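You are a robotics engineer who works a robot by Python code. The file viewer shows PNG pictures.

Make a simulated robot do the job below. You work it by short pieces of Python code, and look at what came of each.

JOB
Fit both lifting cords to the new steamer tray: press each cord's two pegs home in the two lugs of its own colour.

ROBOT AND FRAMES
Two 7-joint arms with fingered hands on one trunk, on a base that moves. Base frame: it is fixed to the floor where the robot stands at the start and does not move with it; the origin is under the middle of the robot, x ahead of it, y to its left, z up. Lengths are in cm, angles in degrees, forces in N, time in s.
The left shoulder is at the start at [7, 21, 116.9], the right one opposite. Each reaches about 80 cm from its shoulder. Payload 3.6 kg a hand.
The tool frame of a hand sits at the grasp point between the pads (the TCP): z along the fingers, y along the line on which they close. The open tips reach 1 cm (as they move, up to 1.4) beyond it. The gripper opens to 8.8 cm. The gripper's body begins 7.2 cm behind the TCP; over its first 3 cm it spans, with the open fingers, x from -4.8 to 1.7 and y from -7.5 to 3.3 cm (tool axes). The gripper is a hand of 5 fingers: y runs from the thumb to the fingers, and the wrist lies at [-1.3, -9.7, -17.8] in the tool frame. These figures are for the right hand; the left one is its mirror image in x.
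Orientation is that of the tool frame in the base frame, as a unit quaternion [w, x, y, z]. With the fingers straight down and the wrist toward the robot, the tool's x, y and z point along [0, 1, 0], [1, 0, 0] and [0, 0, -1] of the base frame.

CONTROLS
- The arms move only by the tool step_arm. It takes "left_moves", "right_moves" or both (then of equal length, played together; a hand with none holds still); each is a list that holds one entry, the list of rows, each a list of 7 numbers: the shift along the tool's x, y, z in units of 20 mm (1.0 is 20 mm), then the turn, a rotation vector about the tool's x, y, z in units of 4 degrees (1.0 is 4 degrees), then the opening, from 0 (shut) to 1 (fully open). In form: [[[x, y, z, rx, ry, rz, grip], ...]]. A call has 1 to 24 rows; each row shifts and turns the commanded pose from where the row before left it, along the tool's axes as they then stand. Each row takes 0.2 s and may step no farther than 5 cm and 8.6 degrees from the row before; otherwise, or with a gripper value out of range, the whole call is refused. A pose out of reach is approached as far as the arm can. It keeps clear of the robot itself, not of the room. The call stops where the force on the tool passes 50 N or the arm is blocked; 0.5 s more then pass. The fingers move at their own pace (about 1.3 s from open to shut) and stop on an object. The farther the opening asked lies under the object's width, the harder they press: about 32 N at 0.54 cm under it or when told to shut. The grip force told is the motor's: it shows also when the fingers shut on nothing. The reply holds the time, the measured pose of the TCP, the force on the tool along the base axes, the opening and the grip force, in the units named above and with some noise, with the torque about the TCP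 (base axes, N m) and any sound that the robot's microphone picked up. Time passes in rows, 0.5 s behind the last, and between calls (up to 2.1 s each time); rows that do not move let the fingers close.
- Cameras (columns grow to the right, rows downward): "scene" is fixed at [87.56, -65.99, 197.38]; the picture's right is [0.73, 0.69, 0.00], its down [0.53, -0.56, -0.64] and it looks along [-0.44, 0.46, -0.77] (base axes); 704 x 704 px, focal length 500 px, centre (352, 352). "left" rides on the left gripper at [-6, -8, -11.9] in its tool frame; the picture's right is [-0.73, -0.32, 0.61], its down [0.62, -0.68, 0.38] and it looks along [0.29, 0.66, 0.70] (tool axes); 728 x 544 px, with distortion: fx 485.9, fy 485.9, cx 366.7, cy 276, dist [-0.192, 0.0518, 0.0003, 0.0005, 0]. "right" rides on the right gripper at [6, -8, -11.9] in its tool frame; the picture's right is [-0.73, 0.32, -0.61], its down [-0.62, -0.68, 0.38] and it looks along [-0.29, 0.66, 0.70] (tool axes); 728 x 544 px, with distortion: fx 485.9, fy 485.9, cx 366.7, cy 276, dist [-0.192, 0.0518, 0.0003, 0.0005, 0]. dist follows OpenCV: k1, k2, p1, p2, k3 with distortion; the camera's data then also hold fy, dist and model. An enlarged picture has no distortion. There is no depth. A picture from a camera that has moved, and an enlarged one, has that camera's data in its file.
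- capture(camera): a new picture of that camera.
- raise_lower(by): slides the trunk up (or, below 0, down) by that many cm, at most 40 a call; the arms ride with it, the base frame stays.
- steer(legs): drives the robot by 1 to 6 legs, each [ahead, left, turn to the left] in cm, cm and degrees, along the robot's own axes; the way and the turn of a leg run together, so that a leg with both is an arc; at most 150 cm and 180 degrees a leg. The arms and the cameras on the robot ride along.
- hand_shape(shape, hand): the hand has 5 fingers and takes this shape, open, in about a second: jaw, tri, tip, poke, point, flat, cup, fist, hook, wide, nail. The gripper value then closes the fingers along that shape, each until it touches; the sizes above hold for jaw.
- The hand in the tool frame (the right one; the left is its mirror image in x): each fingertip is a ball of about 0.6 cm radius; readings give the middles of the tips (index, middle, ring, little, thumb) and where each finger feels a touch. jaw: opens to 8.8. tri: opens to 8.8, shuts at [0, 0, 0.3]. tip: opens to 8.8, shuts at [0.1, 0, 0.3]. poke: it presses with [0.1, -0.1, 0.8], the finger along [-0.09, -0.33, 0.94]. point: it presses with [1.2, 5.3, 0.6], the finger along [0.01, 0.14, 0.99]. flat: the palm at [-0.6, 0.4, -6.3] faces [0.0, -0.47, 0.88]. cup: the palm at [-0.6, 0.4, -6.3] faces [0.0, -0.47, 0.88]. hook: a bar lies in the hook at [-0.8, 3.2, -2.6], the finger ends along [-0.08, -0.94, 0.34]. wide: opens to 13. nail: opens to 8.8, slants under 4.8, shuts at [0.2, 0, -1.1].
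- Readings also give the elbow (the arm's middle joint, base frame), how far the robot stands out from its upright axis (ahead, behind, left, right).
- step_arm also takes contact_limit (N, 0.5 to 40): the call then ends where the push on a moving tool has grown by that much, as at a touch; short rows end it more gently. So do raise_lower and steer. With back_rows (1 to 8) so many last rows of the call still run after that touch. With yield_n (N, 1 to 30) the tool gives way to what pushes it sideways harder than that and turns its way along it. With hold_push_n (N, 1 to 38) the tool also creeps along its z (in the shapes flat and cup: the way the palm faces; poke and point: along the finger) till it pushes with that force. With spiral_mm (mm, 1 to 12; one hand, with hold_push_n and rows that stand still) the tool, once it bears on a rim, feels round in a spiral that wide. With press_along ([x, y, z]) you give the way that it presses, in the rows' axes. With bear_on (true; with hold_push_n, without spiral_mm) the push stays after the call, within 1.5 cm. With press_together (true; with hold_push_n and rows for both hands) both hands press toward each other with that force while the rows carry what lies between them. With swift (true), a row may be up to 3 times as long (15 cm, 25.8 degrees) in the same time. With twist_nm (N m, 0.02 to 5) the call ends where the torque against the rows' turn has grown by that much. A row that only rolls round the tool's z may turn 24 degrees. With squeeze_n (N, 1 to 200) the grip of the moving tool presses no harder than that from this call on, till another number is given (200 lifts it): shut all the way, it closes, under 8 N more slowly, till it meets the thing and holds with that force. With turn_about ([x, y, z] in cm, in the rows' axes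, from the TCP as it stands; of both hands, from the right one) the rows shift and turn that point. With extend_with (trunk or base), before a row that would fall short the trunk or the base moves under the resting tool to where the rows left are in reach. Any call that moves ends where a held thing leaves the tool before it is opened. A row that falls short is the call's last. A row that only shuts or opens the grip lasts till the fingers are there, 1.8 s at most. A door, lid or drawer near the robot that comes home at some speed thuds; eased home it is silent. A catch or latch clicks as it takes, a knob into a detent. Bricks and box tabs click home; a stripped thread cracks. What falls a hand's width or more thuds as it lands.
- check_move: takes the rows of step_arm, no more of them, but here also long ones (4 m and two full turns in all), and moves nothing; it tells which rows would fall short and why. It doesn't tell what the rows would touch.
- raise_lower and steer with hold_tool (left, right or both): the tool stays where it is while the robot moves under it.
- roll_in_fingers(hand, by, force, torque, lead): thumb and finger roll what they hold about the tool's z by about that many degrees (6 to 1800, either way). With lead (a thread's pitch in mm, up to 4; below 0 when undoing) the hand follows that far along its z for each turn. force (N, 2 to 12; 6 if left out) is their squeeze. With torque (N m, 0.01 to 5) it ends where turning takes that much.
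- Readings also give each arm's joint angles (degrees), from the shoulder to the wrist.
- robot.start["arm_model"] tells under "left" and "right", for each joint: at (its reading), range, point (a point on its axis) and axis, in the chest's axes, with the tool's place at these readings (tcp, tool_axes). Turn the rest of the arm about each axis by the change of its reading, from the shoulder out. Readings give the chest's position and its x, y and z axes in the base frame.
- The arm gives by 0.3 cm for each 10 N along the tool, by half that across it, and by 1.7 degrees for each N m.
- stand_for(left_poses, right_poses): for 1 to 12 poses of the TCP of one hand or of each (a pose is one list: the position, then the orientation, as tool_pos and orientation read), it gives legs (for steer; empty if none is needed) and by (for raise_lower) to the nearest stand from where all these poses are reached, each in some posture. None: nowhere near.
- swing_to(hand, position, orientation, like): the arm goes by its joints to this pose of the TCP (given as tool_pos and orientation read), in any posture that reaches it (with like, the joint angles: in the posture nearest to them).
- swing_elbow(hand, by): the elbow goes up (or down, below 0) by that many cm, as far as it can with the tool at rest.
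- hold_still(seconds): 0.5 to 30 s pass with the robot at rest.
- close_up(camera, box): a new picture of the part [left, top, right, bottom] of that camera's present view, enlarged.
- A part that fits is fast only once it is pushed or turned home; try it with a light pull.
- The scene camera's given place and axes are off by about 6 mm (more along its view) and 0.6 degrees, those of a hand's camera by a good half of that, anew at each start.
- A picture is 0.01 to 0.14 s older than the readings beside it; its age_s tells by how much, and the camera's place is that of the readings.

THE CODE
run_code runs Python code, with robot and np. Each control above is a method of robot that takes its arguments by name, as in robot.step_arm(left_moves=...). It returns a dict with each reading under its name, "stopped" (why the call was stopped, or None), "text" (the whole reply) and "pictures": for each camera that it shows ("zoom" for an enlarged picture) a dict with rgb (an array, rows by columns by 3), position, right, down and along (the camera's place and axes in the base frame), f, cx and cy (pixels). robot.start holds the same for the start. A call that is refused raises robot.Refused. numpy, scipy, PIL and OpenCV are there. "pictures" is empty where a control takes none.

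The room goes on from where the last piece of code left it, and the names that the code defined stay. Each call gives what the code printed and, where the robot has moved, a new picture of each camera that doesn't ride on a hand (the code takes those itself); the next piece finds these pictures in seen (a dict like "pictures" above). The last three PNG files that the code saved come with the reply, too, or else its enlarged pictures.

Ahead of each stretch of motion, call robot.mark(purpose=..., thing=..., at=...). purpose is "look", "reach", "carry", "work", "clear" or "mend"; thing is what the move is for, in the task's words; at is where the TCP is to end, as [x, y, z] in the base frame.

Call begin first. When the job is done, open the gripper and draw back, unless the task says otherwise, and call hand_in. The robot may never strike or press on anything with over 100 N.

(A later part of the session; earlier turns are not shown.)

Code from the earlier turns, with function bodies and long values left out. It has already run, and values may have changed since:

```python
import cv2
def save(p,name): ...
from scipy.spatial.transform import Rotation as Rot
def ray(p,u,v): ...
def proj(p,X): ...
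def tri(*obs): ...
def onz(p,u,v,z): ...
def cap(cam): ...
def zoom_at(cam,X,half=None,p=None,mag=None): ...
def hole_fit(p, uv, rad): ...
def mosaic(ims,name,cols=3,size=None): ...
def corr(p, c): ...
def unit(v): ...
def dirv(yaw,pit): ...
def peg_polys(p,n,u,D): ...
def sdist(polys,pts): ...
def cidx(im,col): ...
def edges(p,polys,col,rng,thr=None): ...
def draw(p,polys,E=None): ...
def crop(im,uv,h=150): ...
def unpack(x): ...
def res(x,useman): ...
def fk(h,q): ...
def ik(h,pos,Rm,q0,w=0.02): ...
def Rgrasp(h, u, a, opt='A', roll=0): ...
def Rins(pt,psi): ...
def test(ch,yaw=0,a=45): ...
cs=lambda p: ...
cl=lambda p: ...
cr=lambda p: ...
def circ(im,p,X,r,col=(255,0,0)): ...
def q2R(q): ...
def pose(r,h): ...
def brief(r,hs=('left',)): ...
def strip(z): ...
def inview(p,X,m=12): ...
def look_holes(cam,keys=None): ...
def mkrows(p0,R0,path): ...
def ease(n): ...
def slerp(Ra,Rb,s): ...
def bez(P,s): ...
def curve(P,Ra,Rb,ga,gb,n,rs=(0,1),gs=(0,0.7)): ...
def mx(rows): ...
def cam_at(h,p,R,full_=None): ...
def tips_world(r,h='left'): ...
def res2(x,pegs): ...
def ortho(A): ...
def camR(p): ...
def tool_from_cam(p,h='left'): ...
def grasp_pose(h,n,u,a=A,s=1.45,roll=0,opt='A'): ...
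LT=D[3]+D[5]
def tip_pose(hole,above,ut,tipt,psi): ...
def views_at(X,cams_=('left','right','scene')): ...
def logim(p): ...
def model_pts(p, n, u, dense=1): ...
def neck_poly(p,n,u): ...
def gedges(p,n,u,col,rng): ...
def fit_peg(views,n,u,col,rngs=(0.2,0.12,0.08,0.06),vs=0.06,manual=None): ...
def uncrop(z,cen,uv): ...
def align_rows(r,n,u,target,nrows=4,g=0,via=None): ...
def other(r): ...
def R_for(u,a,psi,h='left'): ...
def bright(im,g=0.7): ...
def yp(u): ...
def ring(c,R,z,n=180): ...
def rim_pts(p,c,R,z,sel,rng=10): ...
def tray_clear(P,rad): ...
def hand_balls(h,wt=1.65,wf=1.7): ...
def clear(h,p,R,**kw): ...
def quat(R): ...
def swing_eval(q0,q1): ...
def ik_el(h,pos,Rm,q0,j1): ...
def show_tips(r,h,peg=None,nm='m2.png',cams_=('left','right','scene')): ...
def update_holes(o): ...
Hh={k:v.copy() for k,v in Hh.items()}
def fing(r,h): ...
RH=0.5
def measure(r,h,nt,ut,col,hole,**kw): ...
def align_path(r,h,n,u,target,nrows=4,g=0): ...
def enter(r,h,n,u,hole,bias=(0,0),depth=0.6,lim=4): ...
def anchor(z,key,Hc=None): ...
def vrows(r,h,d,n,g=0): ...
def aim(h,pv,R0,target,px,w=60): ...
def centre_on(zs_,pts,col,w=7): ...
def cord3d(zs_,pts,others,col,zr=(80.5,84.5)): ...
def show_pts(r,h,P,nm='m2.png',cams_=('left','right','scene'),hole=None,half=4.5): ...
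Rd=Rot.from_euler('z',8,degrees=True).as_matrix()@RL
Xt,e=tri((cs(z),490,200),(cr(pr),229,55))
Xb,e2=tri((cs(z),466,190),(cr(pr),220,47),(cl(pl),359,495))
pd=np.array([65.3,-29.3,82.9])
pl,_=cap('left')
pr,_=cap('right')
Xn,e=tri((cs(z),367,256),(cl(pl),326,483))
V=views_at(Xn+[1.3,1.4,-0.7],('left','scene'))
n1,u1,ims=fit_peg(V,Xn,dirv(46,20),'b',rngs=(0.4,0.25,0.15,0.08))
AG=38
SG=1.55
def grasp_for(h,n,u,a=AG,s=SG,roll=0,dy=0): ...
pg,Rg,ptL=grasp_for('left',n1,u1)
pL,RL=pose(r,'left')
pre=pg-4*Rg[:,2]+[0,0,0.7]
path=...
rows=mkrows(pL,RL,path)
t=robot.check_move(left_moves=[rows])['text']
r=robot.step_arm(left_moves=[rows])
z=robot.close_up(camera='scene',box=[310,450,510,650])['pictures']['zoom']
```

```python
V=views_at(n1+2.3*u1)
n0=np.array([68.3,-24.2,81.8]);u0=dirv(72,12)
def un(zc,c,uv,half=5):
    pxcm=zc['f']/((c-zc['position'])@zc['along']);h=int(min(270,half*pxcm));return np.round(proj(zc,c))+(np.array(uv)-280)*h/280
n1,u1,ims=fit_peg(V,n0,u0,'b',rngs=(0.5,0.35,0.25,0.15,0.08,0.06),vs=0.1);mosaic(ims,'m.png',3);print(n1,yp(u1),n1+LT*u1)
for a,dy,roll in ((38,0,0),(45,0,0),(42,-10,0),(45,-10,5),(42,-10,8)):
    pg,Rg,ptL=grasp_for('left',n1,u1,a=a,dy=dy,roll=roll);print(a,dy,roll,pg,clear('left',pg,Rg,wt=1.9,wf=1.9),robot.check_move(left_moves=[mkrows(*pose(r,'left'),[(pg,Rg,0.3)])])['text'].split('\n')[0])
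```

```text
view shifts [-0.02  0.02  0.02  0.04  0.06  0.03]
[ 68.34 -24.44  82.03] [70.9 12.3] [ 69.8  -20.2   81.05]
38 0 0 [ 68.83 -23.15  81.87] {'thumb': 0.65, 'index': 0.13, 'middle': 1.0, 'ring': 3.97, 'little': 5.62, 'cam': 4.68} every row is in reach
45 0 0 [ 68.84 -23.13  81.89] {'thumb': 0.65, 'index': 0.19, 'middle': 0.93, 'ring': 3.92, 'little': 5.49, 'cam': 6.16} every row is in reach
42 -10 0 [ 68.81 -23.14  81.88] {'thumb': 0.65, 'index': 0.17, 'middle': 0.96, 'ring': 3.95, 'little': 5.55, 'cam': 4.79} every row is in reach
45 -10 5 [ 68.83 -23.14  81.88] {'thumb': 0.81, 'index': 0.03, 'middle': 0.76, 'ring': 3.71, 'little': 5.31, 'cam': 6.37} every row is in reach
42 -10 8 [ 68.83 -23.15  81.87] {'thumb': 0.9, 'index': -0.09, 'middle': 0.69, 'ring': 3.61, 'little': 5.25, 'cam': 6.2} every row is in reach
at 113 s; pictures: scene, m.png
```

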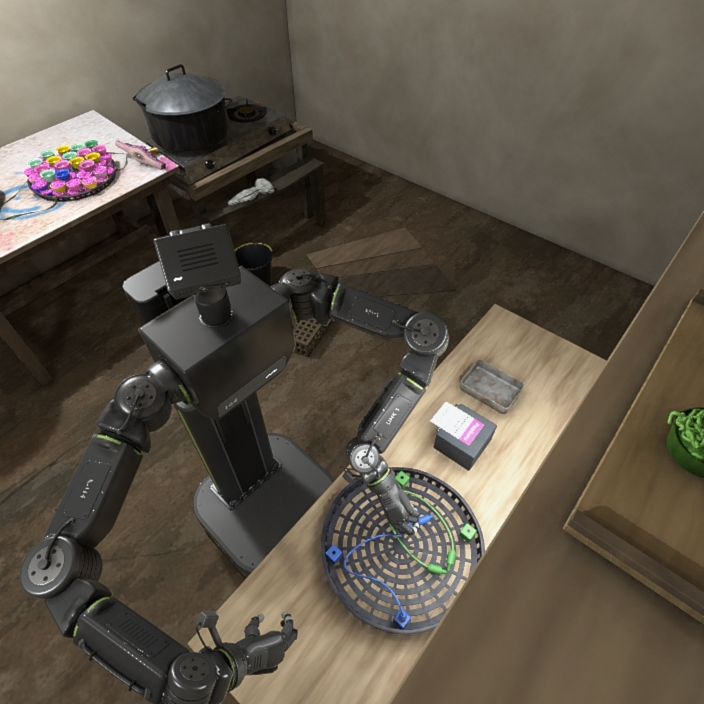

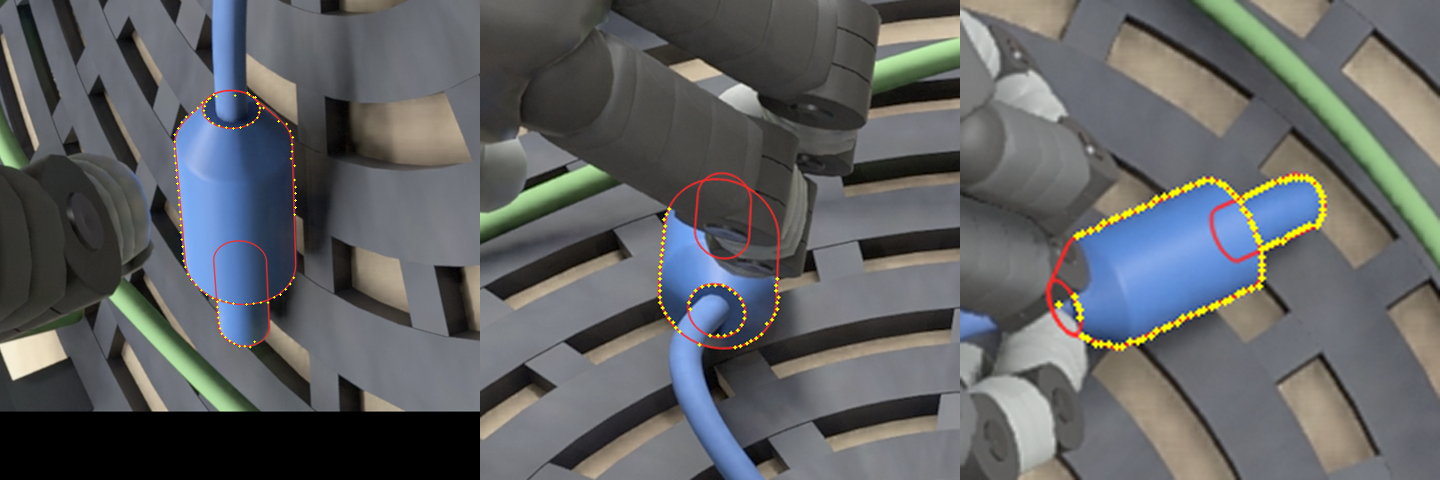

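```python
pg,Rg,ptL=grasp_for('left',n1,u1,a=43,dy=-3);pg=pg+[0,0,0.05]
pL,RL=pose(r,'left')
rows=mkrows(pL,RL,curve([pL,pg-2.6*Rg[:,2]+[0,0,0.6],pg],RL,Rg,2.7/8.8,2.7/8.8,7,rs=(0,0.75)));print(mx(rows))
robot.mark(purpose='reach',thing="blue cord's second peg",at=[float(a) for a in pg])
r=robot.step_arm(left_moves=[rows],contact_limit=4);brief(r);fing(r,'left')
show_tips(r,'left',(n1,u1),nm='m.png')
p,R=pose(r,'left');print('err',p-pg)
if np.linalg.norm(p-pg)<0.25 and not r['stopped']:
    r=robot.step_arm(left_moves=[[[0,0,0,0,0,0,0]]],squeeze_n=12);brief(r);fing(r,'left')
    show_tips(r,'left',(n1,u1))
```

```text
(np.float64(0.93), np.float64(4.34))
t 115.9 stopped None
left [68.79, -23.32, 81.91] [-0.166, 0.793, 0.532, 0.248] F [-0.7, -0.3, -0.2] T [-0.01, 0.03, 0.0] w 2.46 ff 0.0 q [86.2, 21.7, -120.5, 98.5, 29.0, -73.7, 68.3] elbow [49.1, -4.04, 112.81]
tips [[-0.66, 1.92, 0.39], [0.73, 1.87, 0.36], [-0.01, -2.0, 0.28]] touch None
err [-0.04 -0.18 -0.02]
t 117.4 stopped None
left [68.79, -23.3, 81.91] [-0.166, 0.793, 0.532, 0.248] F [-1.0, 0.2, 0.2] T [-0.01, 0.0, 0.05] w 1.07 ff 12.0 q [86.2, 21.7, -120.6, 98.5, 29.0, -73.7, 68.3] elbow [49.1, -4.04, 112.81]
tips [[-0.84, 1.08, 0.28], [0.65, 1.0, 0.24], [-0.03, -1.2, 0.22]] touch [[-0.66, 0.84, 0.13], [0.5, 0.67, 0.51], None, None, [-0.01, -0.81, 0.12]]
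at 117 s; pictures: scene, m.png, m2.png
```

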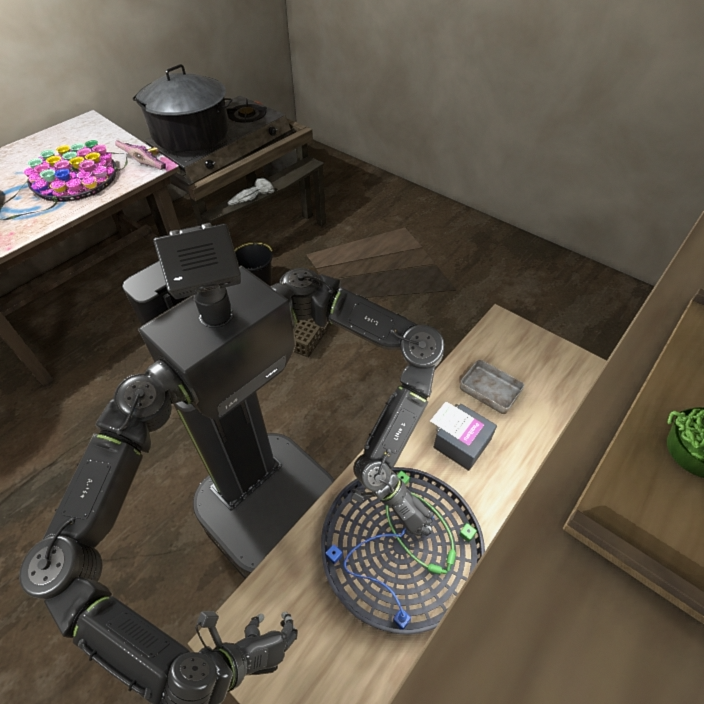

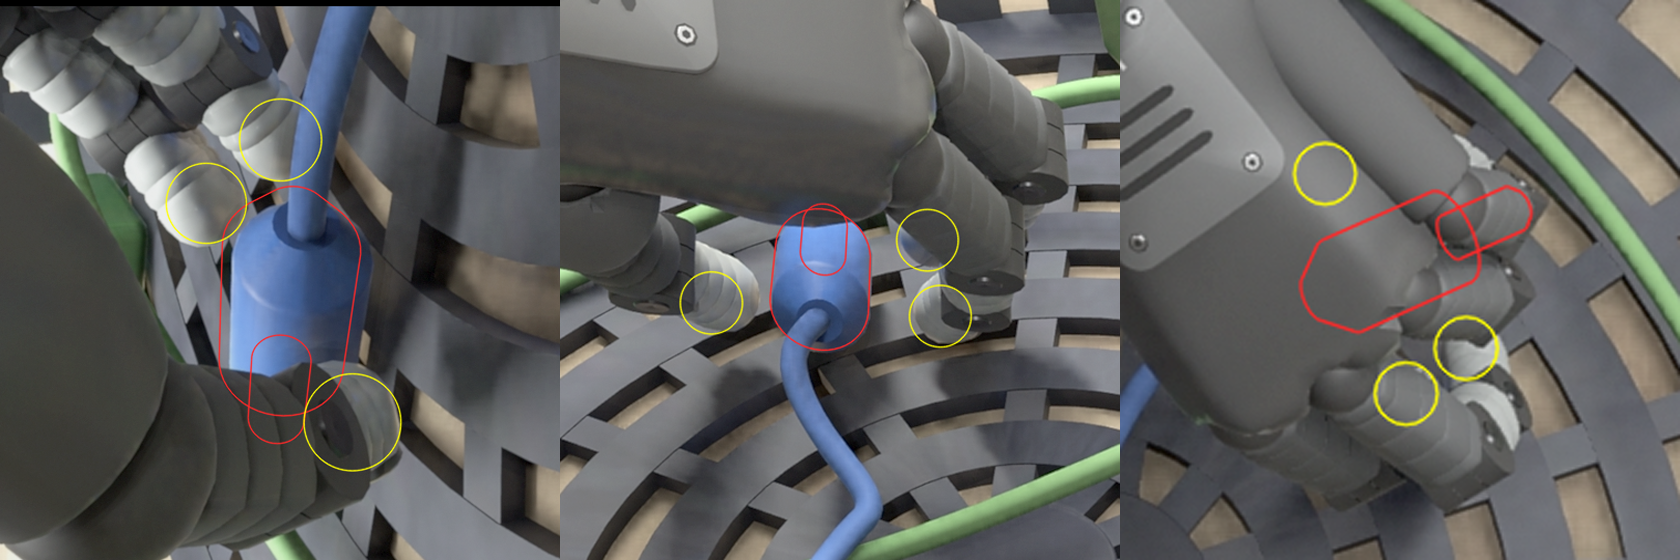

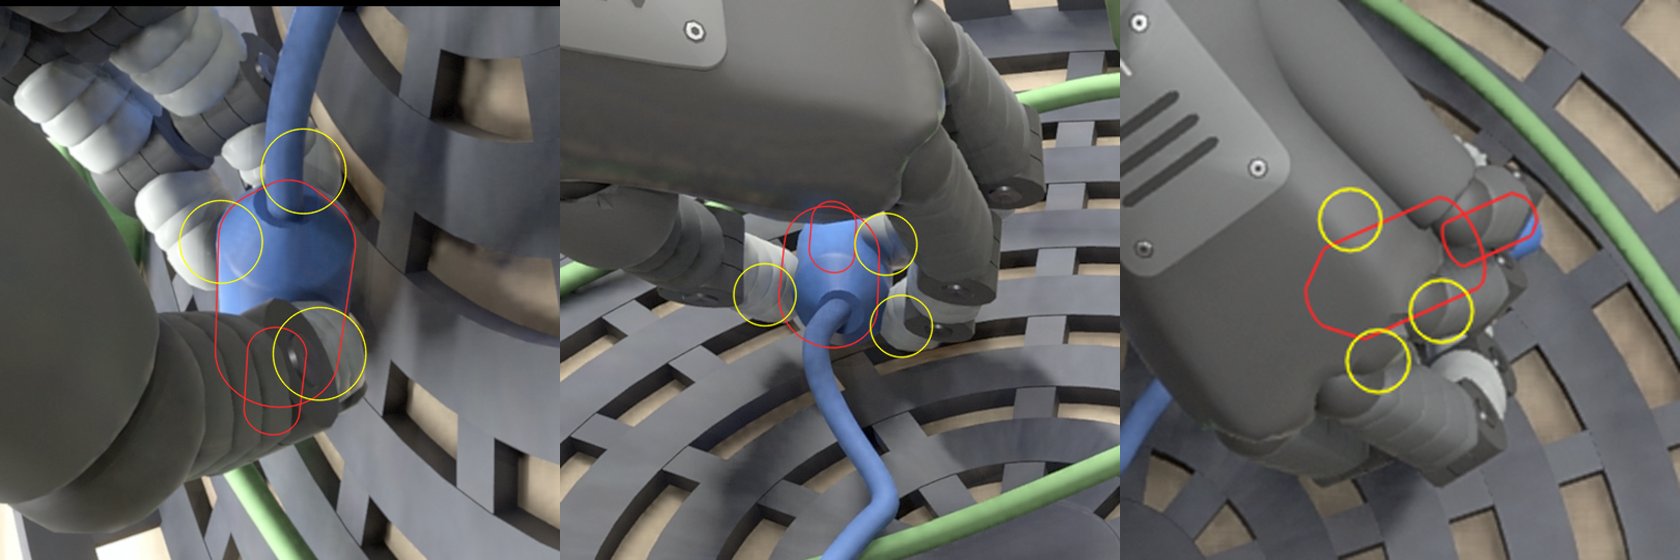

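```python
p,R=pose(r,'left')
V=views_at(n1+2*u1)
n_,u_,ims=fit_peg(V,n1+[0.1,0,0.05],u1,'b',rngs=(0.25,0.15,0.08),vs=0.1);nt,ut=R.T@(n_-p),R.T@u_;print('in tool',nt,ut)
ut=unit([np.sin(np.radians(36)),0,np.cos(np.radians(36))]);nt=np.array([0,0,0.22])-1.6*ut
pe,Re=tip_pose(Hh['Bn'],1.2,ut,nt+LT*ut,-5)
rows=mkrows(p,R,curve([p,p+[0,-0.5,8],pe+[1,3,5],pe],R,Re,0,0,16,rs=(0.1,0.95)))
t=robot.check_move(left_moves=[rows])['text'];print(t[:60],mx(rows),pe);assert t.startswith('every row')
robot.mark(purpose='carry',thing="blue cord's second peg",at=[float(a) for a in pe])
r=robot.step_arm(left_moves=[rows]);brief(r);fing(r,'left');other(r)
n2,u2,nt,ut,V=measure(r,'left',nt,ut,'b','Bn',rngs=(0.45,0.3,0.2,0.12,0.08,0.06))
pl,_=cap('left');pr,_=cap('right');mosaic([bright(pl['rgb'],.8),bright(pr['rgb'],.8)],'m2.png',2)
```

```text
view shifts [-0.01  0.03  0.   -0.02 -0.02  0.04]
in tool [-0.86  0.22 -0.67] [ 0.65 -0.07  0.76]
every row is in reach
left fingertips at the last pose, as n (np.float64(2.5), np.float64(7.04)) [ 59.38 -42.83  87.41]
t 121.1 stopped None
left [59.57, -42.86, 87.47] [0.208, 0.701, 0.643, -0.227] F [1.1, -0.3, -0.7] T [0.01, 0.02, 0.04] w 0.99 ff 11.5 q [66.6, 26.6, -94.0, 111.1, 23.2, -52.0, 110.6] elbow [46.2, -1.81, 105.41]
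tips [[-0.67, 1.09, 0.34], [0.78, 1.03, 0.41], [0.12, -1.24, 0.21]] touch [[-0.62, 0.81, 0.33], [0.6, 0.67, 0.48], None, None, [0.16, -0.83, 0.17]]
['clock: 121.1']
anchor ([-0.01, 0.23], 0.62); anchor ([0.02, 0.05], 0.65); anchor ('no', ([0.01, 0.01], 0.2)); view shifts [-0.02 -0.04 -0.01  0.04  0.   -0.01]
dir [-0.07, 0.004, -0.998] tip-hole [ 0.23 -0.1   0.88] in tool [-0.75  0.36 -0.72] [ 0.58 -0.07  0.81]
at 121 s; pictures: scene, m.png, m2.png
```

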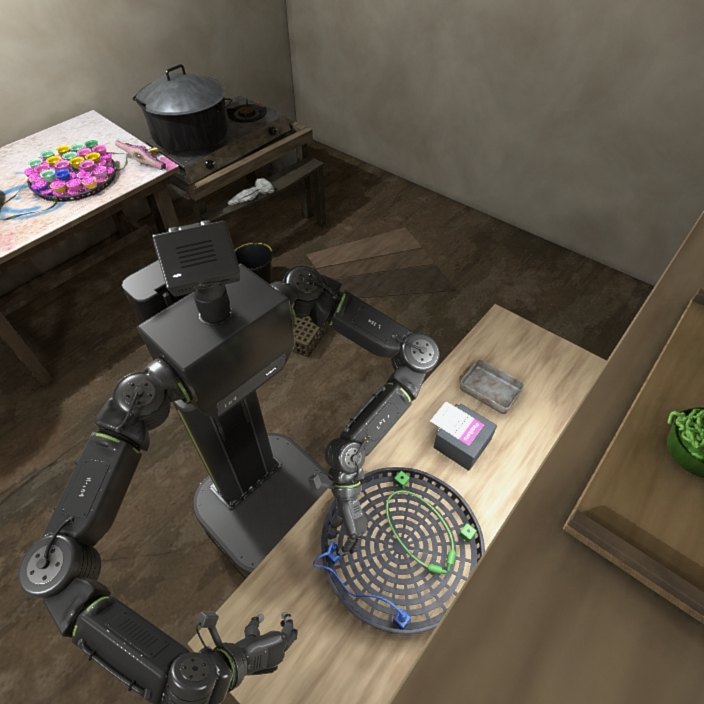

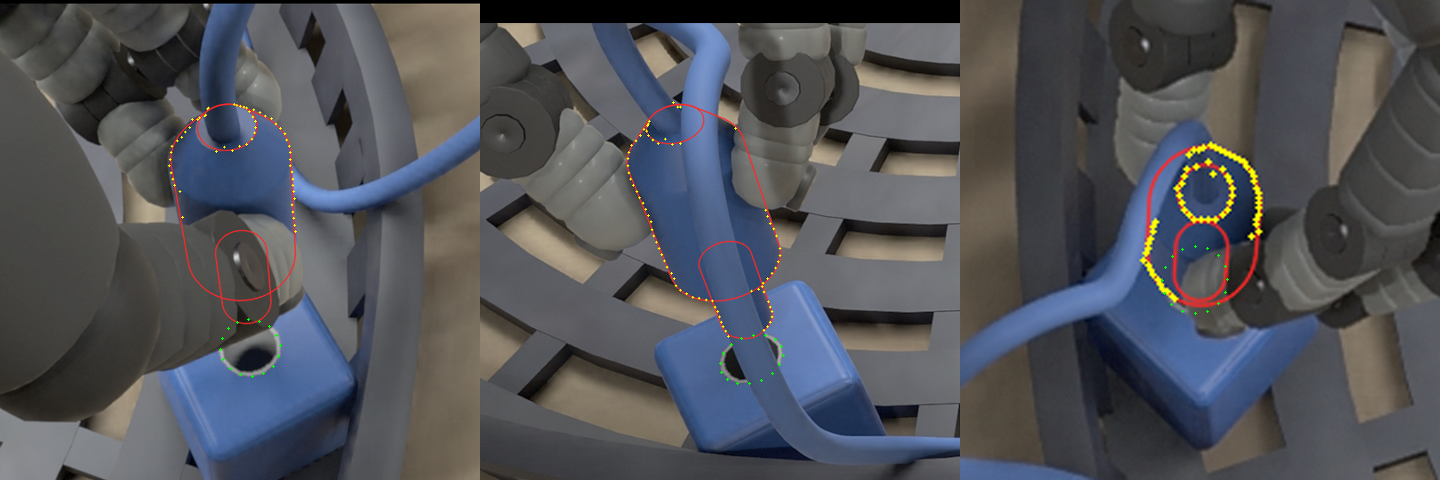

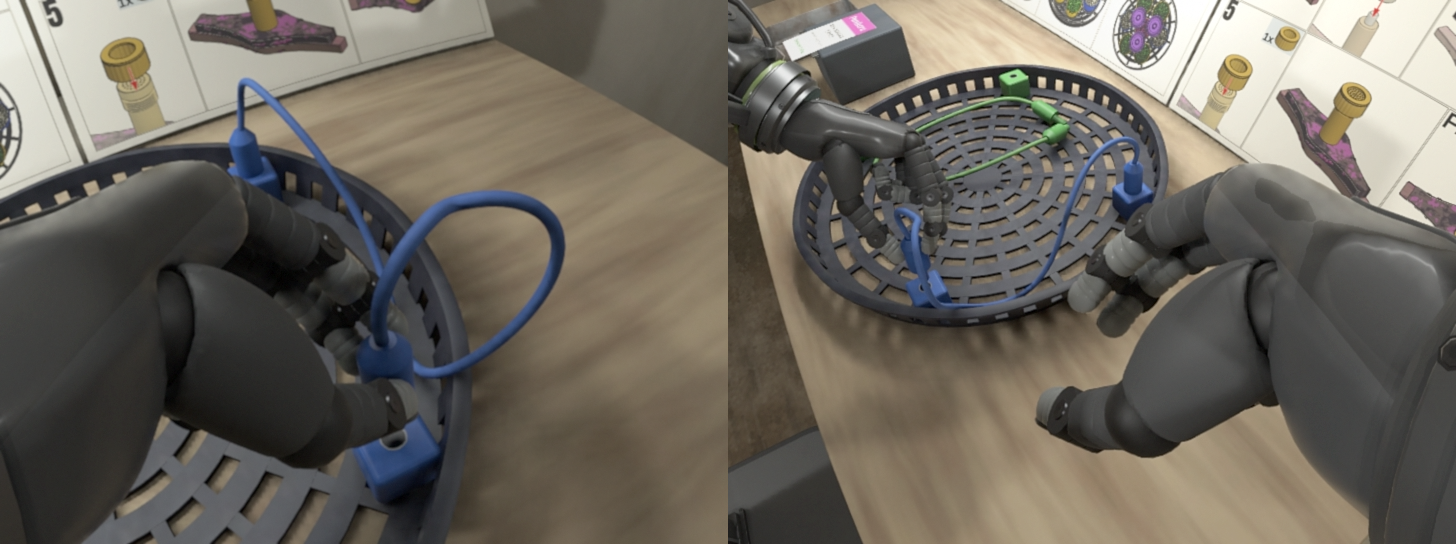

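```python
def enter(r,h,n,u,hole,bias=(0,0),depth=0.6,nal=3):
    tg=Hh[hole]+[bias[0],bias[1],0.15]
    p,R,path=align_path(r,h,n,u,tg,nal)
    k=int(np.ceil((depth+0.15)/0.2))
    pe,Re,_=path[-1];path+=[(pe-[0,0,(depth+0.15)*(i+1)/k],Re,0) for i in range(k)]
    return mkrows(p,R,path),path[-1][0]
rows,pe=enter(r,'left',n2,u2,'Bn',bias=(0,0.04),depth=0.65)
robot.mark(purpose='work',thing="blue cord's second peg",at=[float(a) for a in pe])
r=robot.step_arm(left_moves=[rows],contact_limit=5);brief(r);fing(r,'left');other(r)
n2,u2,nt,ut,V=measure(r,'left',nt,ut,'b','Bn',rngs=(0.25,0.15,0.08,0.06))
```

```text
t 122.8 stopped None
left [59.05, -42.61, 86.09] [0.234, 0.708, 0.633, -0.207] F [0.8, 0.7, 3.8] T [0.0, -0.02, 0.01] w 1.0 ff 12.5 q [62.4, 27.3, -94.1, 111.8, 14.1, -51.9, 112.2] elbow [45.22, -1.53, 103.64]
tips [[-0.67, 1.09, 0.34], [0.84, 1.05, 0.31], [0.12, -1.24, 0.21]] touch [[-0.54, 0.84, 0.3], [0.63, 0.66, 0.65], None, None, [0.07, -0.78, 0.18]]
['clock: 122.8']
anchor ('no', ([0.14, -0.39], 0.33)); anchor ('no', ([0.02, 0.06], 0.47)); anchor ([0.15, 0.1], 0.58); view shifts [-0.03  0.01  0.07 -0.04 -0.1  -0.03]
dir [0.019, -0.046, -0.999] tip-hole [-0.1   0.01 -0.64] in tool [-0.61  0.2  -0.65] [ 0.55 -0.05  0.83]
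at 123 s; pictures: scene, m.png
```

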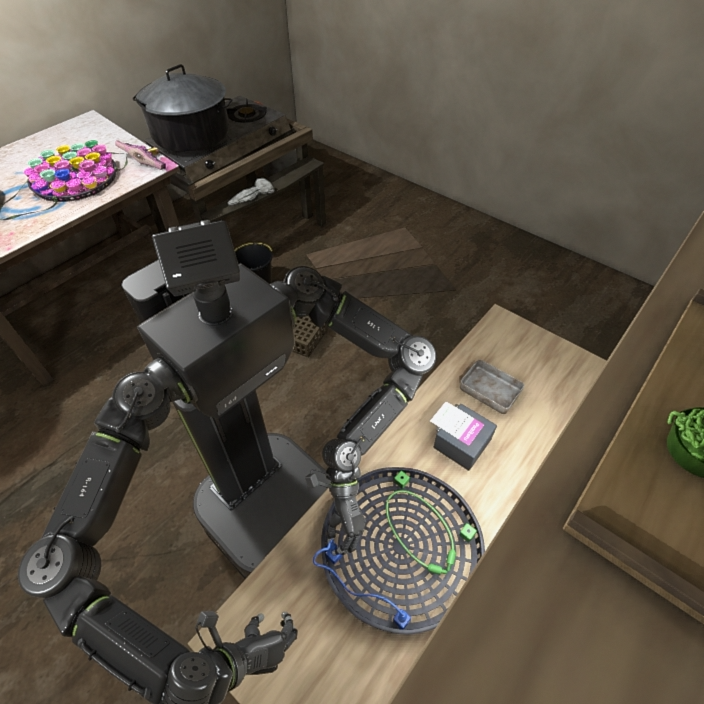

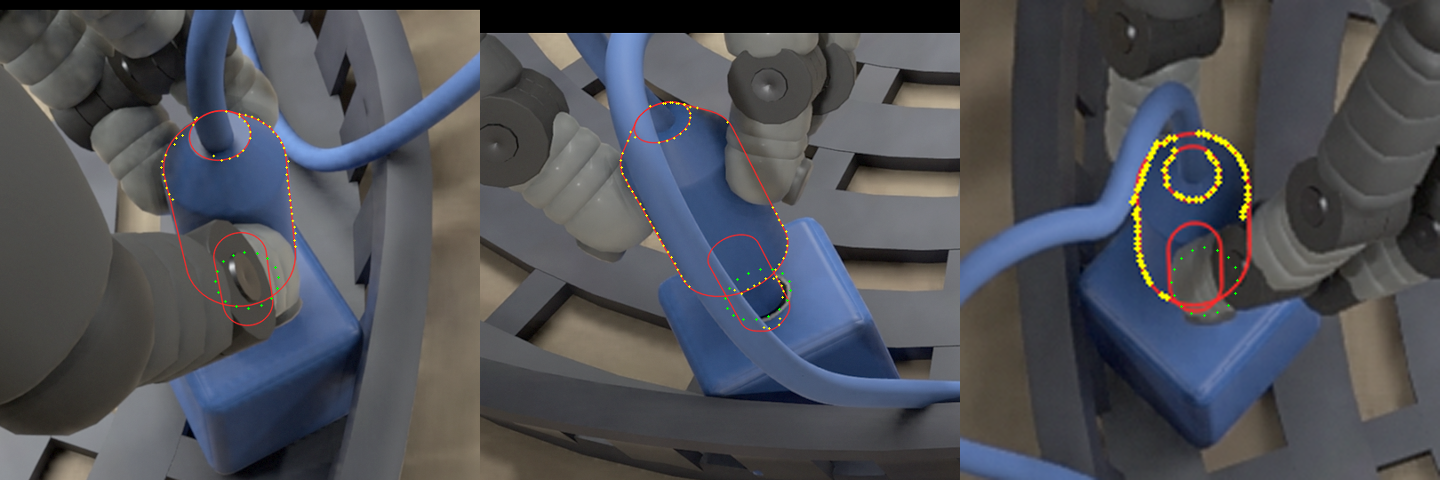

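```python
r=robot.step_arm(left_moves=[vrows(r,'left',[0.03,-0.06,-0.85],5)],contact_limit=7,squeeze_n=16);brief(r);fing(r,'left');other(r)
def measure(r,h,nt,ut,col,hole,anch=('left','right'),**kw):
    p,R=pose(r,h);n0=p+R@nt;u0=R@ut;V=[]
    for c in ('left','right','scene'):
        for z in views_at(n0+3*u0,(c,)):
            if c in anch: z,info=anchor(z,hole);print('anchor',c,info,end='; ')
            V.append(z)
    n,u,ims=fit_peg(V,n0,u0,col,**kw)
    for z,im in zip(V,ims):
        h_=int(min(3.6*z['f']/((n+1.8*u-z['position'])@z['along']),270));c=np.round(proj(z,n+2.6*u))
        for q in proj(z,ring(Hh[hole],RH,Hh[hole][2],16)[0]): cv2.circle(im,tuple(np.round((q-c)*240/h_+240).astype(int)),1,(0,255,0),-1)
    mosaic(ims,'m.png',3)
    print('dir',np.round(u,3).tolist(),'tip-hole',n+LT*u-Hh[hole],'in tool',R.T@(n-p),R.T@u)
    return n,u,R.T@(n-p),R.T@u,V
n2,u2,nt,ut,V=measure(r,'left',nt,ut,'b','Bn',anch=(),rngs=(0.25,0.15,0.08,0.06),vs=0.1)
```

```text
t 124.1 stopped None
left [59.15, -42.65, 85.41] [0.234, 0.708, 0.633, -0.207] F [1.2, 0.5, 8.4] T [-0.03, -0.03, 0.01] w 1.07 ff 15.8 q [61.6, 27.0, -94.2, 110.7, 13.2, -51.1, 112.2] elbow [44.8, -1.48, 103.27]
tips [[-0.54, 1.11, 0.34], [0.64, 1.0, 0.29], [-0.11, -1.26, 0.28]] touch [[-0.6, 0.86, 0.21], [0.49, 0.7, 0.62], None, None, [-0.12, -0.79, 0.16]]
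['clock: 124.1']
view shifts [-0.04 -0.04 -0.01  0.03 -0.03  0.  ]
dir [-0.012, -0.035, -0.999] tip-hole [ 0.01 -0.   -1.16] in tool [-0.7   0.37 -0.76] [ 0.56 -0.08  0.83]
at 124 s; pictures: scene, m.png
```

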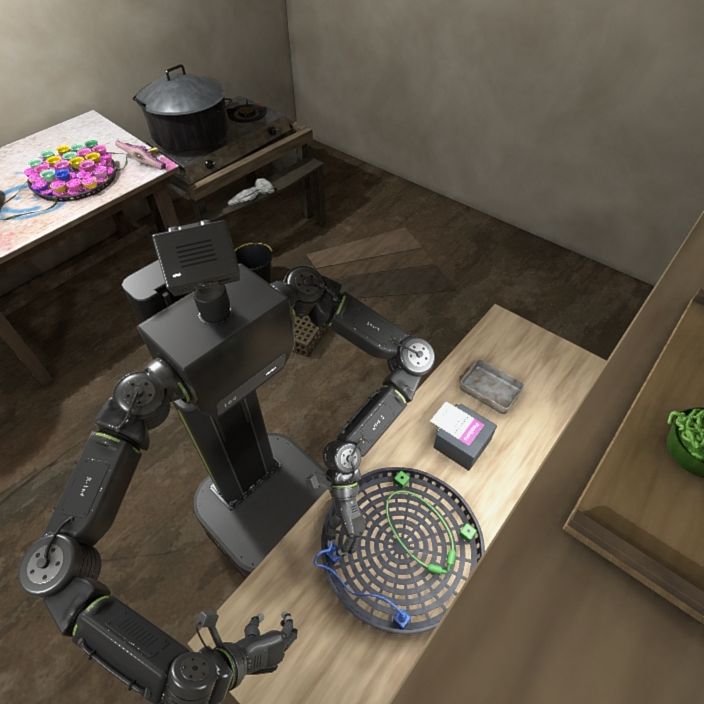

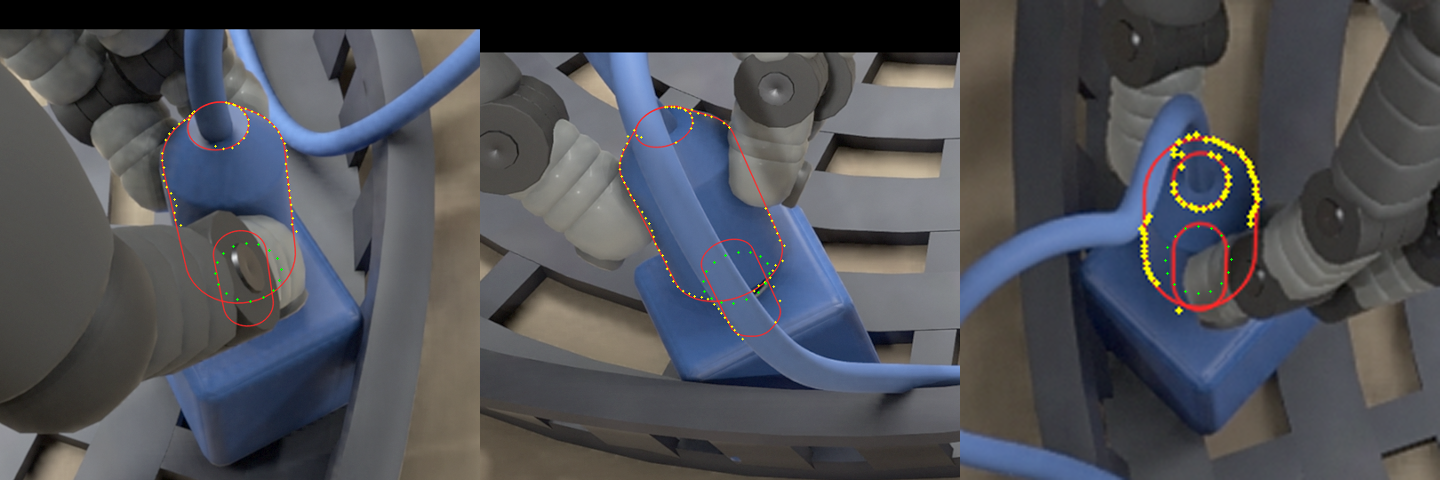

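```python
def to_top(r,h,neck_z,a=10,psi=None,dxy=(0,0)):
    p,R=pose(r,h);ax=p+R@np.array([0,0,0.27]);ax[:2]+=dxy
    if psi is None: psi=np.degrees(np.arctan2(R[1,1],R[0,1]))
    Rn,_=R_for(np.array([0,0,-1.]),a,psi,h)
    off=Rn@np.array([0,0.08,0.6]);pn=np.r_[ax[:2]-off[:2],neck_z+1.05]
    Fz=r[h+'_ft_force'][2];pc=p-[0,0,max(0,Fz)*0.04]
    g=2.3/8.8
    path=[(p,R,g)]+curve([p,p+[0,0,1.2],pn],R,Rn,g,g,5)
    path[-1]=(path[-1][0],path[-1][1],0.2)
    return mkrows(pc,R,path),pn,Rn
rows,pn,Rn=to_top(r,'left',Hh['Bn'][2]+LT-1.12,dxy=(0,-0.04))
t=robot.check_move(left_moves=[rows])['text'];print(t[:200],mx(rows),pn);assert t.startswith('every row')
robot.mark(purpose='work',thing="blue cord's second peg",at=[float(a) for a in pn])
r=robot.step_arm(left_moves=[rows]);brief(r);fing(r,'left');other(r)
p,R=pose(r,'left');u0=np.array([0,0,-1.]);n0=Hh['Bn']+[0,0,LT-1.12]
n2,u2,nt,ut,V=measure(r,'left',R.T@(n0-p),R.T@u0,'b','Bn',anch=(),rngs=(0.25,0.15,0.08,0.06),vs=0.1)
show_tips(r,'left',(n2,u2))
```

```text
every row is in reach
left fingertips at the last pose, as now bent (base frame): [[60.1, -43.5, 87.3], [60.1, -42.2, 87.1], [58.9, -39.7, 92.6], [58.9, -38.7, 92.8], [57.9, -42.8, 87.3]] (np.float64(0.56), np.float64(6.96)) [ 59.08 -42.74  87.56]
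t 125.9 stopped None
left [59.16, -42.7, 87.47] [0.056, 0.734, 0.675, -0.062] F [0.1, 0.4, -0.7] T [0.02, 0.0, -0.01] w 1.92 ff 0.0 q [80.2, 12.9, -101.7, 107.1, 37.7, -75.2, 103.5] elbow [49.88, -8.96, 110.71]
tips [[-0.67, 1.47, 0.24], [0.75, 1.51, 0.31], [0.0, -1.49, 0.23]] touch None
['clock: 125.9']
view shifts [-0.06  0.02  0.03  0.04 -0.    0.04]
dir [-0.013, -0.011, -1.0] tip-hole [-0.02 -0.01 -1.09] in tool [-0.03  0.27  0.95] [ 0.15 -0.01  0.99]
at 126 s; pictures: scene, m.png, m2.png
```

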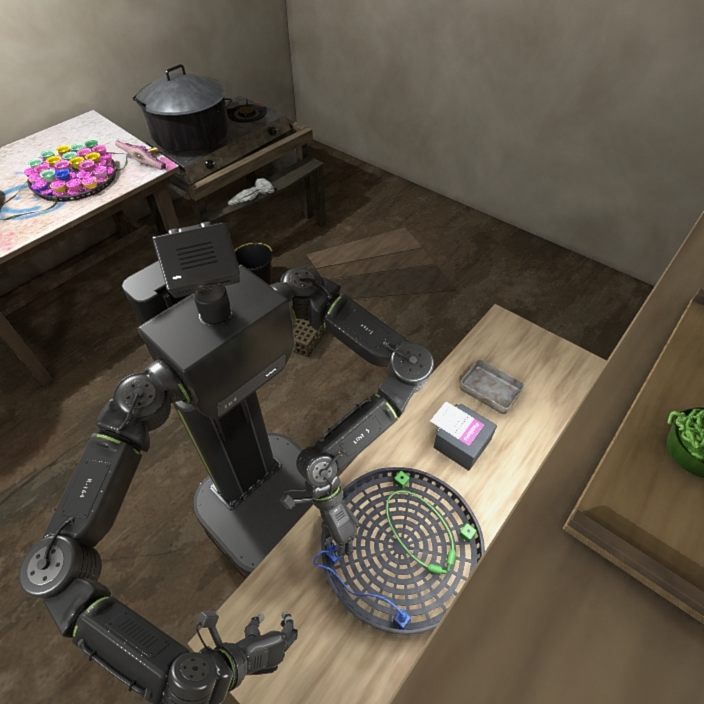

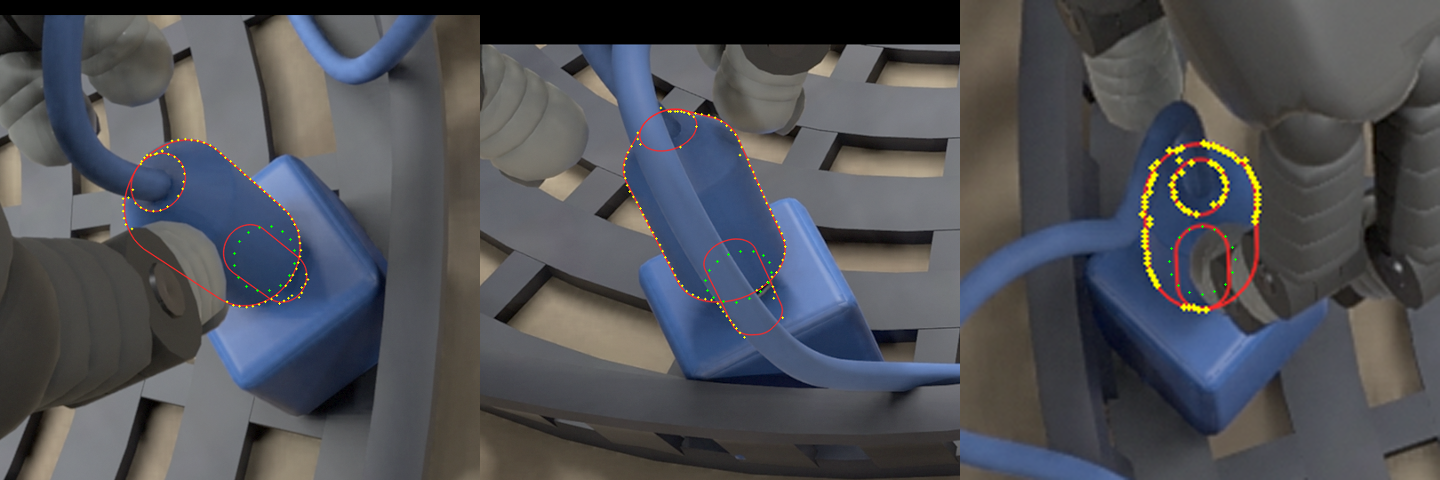

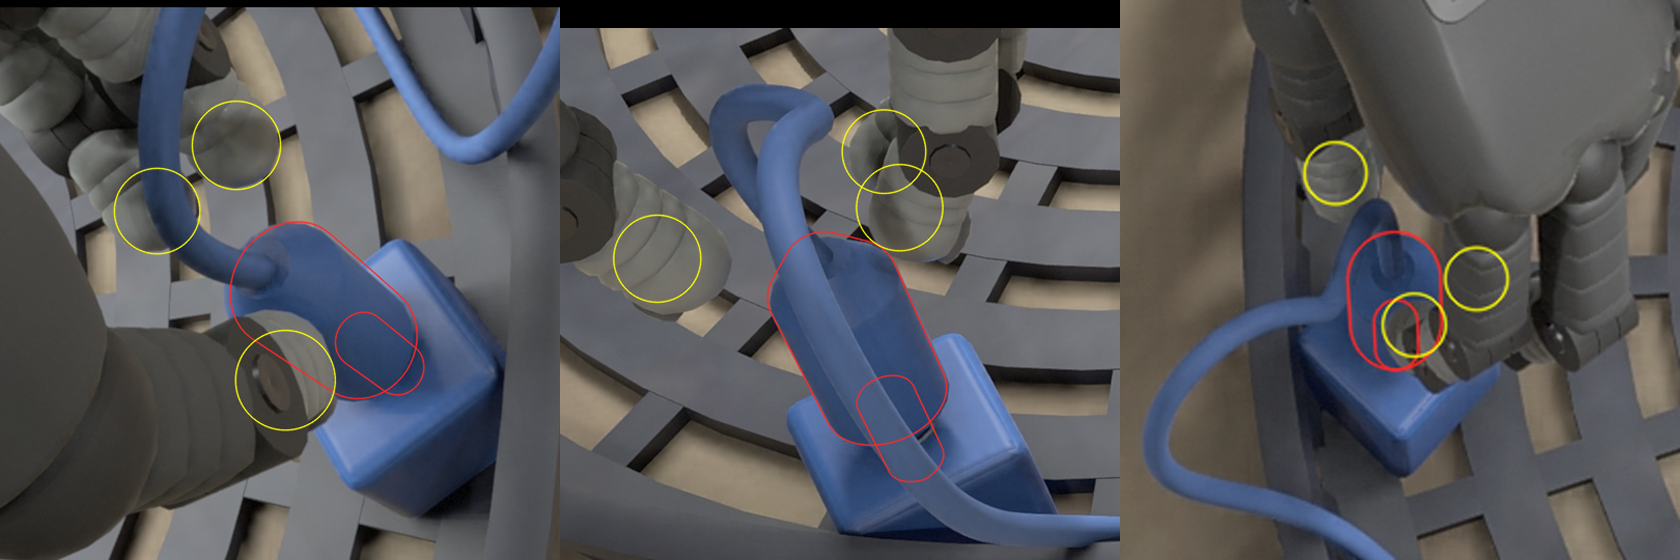

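```python
def top_press(r,h,d=(0,0),travel=2.0):
    p,R=pose(r,h);v=R.T@np.array([d[0],d[1],0.08])/2
    r=robot.step_arm(**{h+'_moves':[[[*map(float,v),0,0,0,0]]]},squeeze_n=12);fing(r,h)
    r=robot.step_arm(**{h+'_moves':[vrows(r,h,[0,0,-travel],9)+vrows(r,h,[0,0,0],2)]},contact_limit=36);brief(r,(h,));fing(r,h);other(r);print(r.get(h+'_mean force'))
    return r
p,R=pose(r,'left')
robot.mark(purpose='work',thing="blue cord's second peg",at=[float(a) for a in p-[0,0,0.6]])
r=top_press(r,'left',d=(0,-0.04),travel=2.05)
V=views_at(Hh['Bn']+[0,0,1.8]);mosaic([bright(v['rgb']) for v in V],'m2.png',3,size=600)
```

```text
tips [[-0.69, -0.11, 0.25], [0.7, 0.69, 0.29], [0.08, -0.58, 0.41]] touch [None, [0.28, 0.37, 1.08], None, None, None]
t 130.3 stopped None
left [58.95, -42.71, 85.69] [0.056, 0.734, 0.675, -0.062] F [-1.7, 0.0, 3.3] T [0.04, -0.07, 0.05] w 0.0 ff 11.9 q [78.5, 12.2, -103.9, 105.4, 35.4, -73.4, 104.7] elbow [49.95, -9.12, 110.19]
tips [[-0.49, -0.39, 0.1], [0.87, 0.04, 0.22], [0.14, 0.08, 0.19]] touch [None, [0.38, 1.39, -0.3], None, None, None]
['clock: 130.3']
[-0.62, 1.59, 6.14]
at 131 s; pictures: scene, m2.png
```

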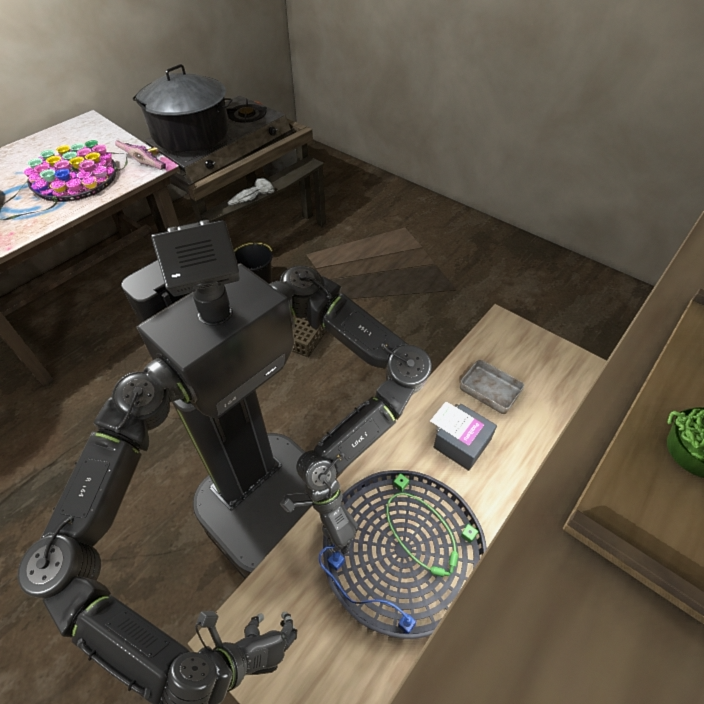

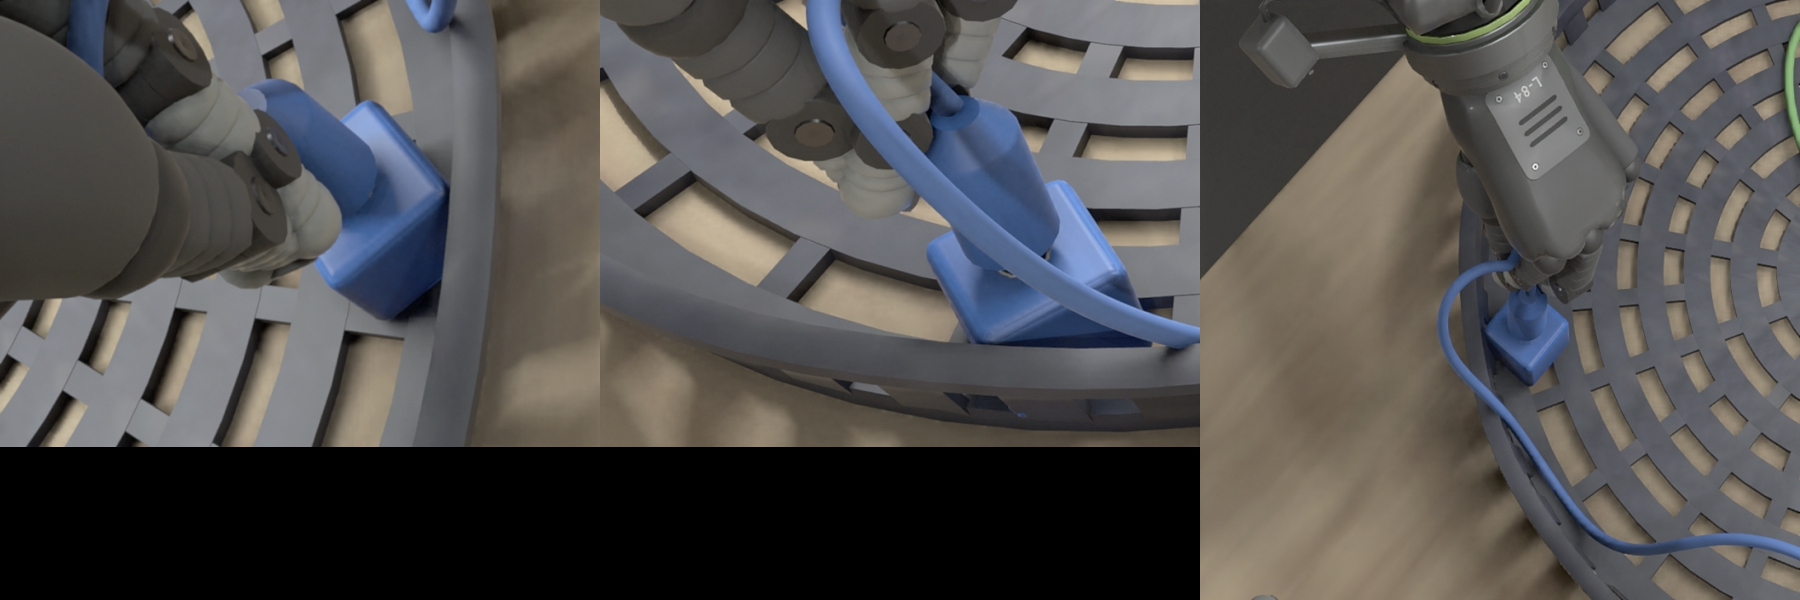

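```python
o6,i6=look_holes('scene',['Gf','Gn'])
zz=robot.close_up(camera='scene',box=[310,450,510,650])['pictures']['zoom'];save(zz,'z.png')
p,R=pose(r,'left')
path=[(p+[-0.3,0,0.5],R,0.06),(p+[-0.35,0,1.3],R,0.1),(p+[0,0,2.1],R,0.18),(p+[0.8,-0.2,2.4],R,0.26)]
rows=mkrows(p-[0,0,0.15],R,path)
robot.mark(purpose='mend',thing="blue cord's second peg",at=[float(a) for a in path[-1][0]])
r=robot.step_arm(left_moves=[rows]);brief(r);fing(r,'left');other(r)
zz=robot.close_up(camera='scene',box=[310,450,510,650])['pictures']['zoom'];save(zz,'z.png')
V=views_at(Hh['Bn']+[1,-0.5,2.5]);mosaic([bright(v['rgb']) for v in V],'m2.png',3,size=600)
```

```text
Gf scene off cm [0.3 0.2] dia 1.03
Gn scene off cm [-0.12  0.69] dia 0.97
t 138.6 stopped None
left [59.84, -43.18, 88.09] [0.055, 0.734, 0.675, -0.062] F [0.4, -0.7, 0.2] T [-0.02, -0.02, 0.0] w 2.85 ff 0.0 q [81.5, 12.2, -102.1, 105.5, 39.3, -73.9, 103.2] elbow [50.03, -9.2, 111.69]
tips [[-0.71, 2.41, 0.25], [0.69, 2.0, 0.31], [-0.01, -1.8, 0.3]] touch None
['clock: 138.6']
at 140 s; pictures: scene, z.png, m2.png
```

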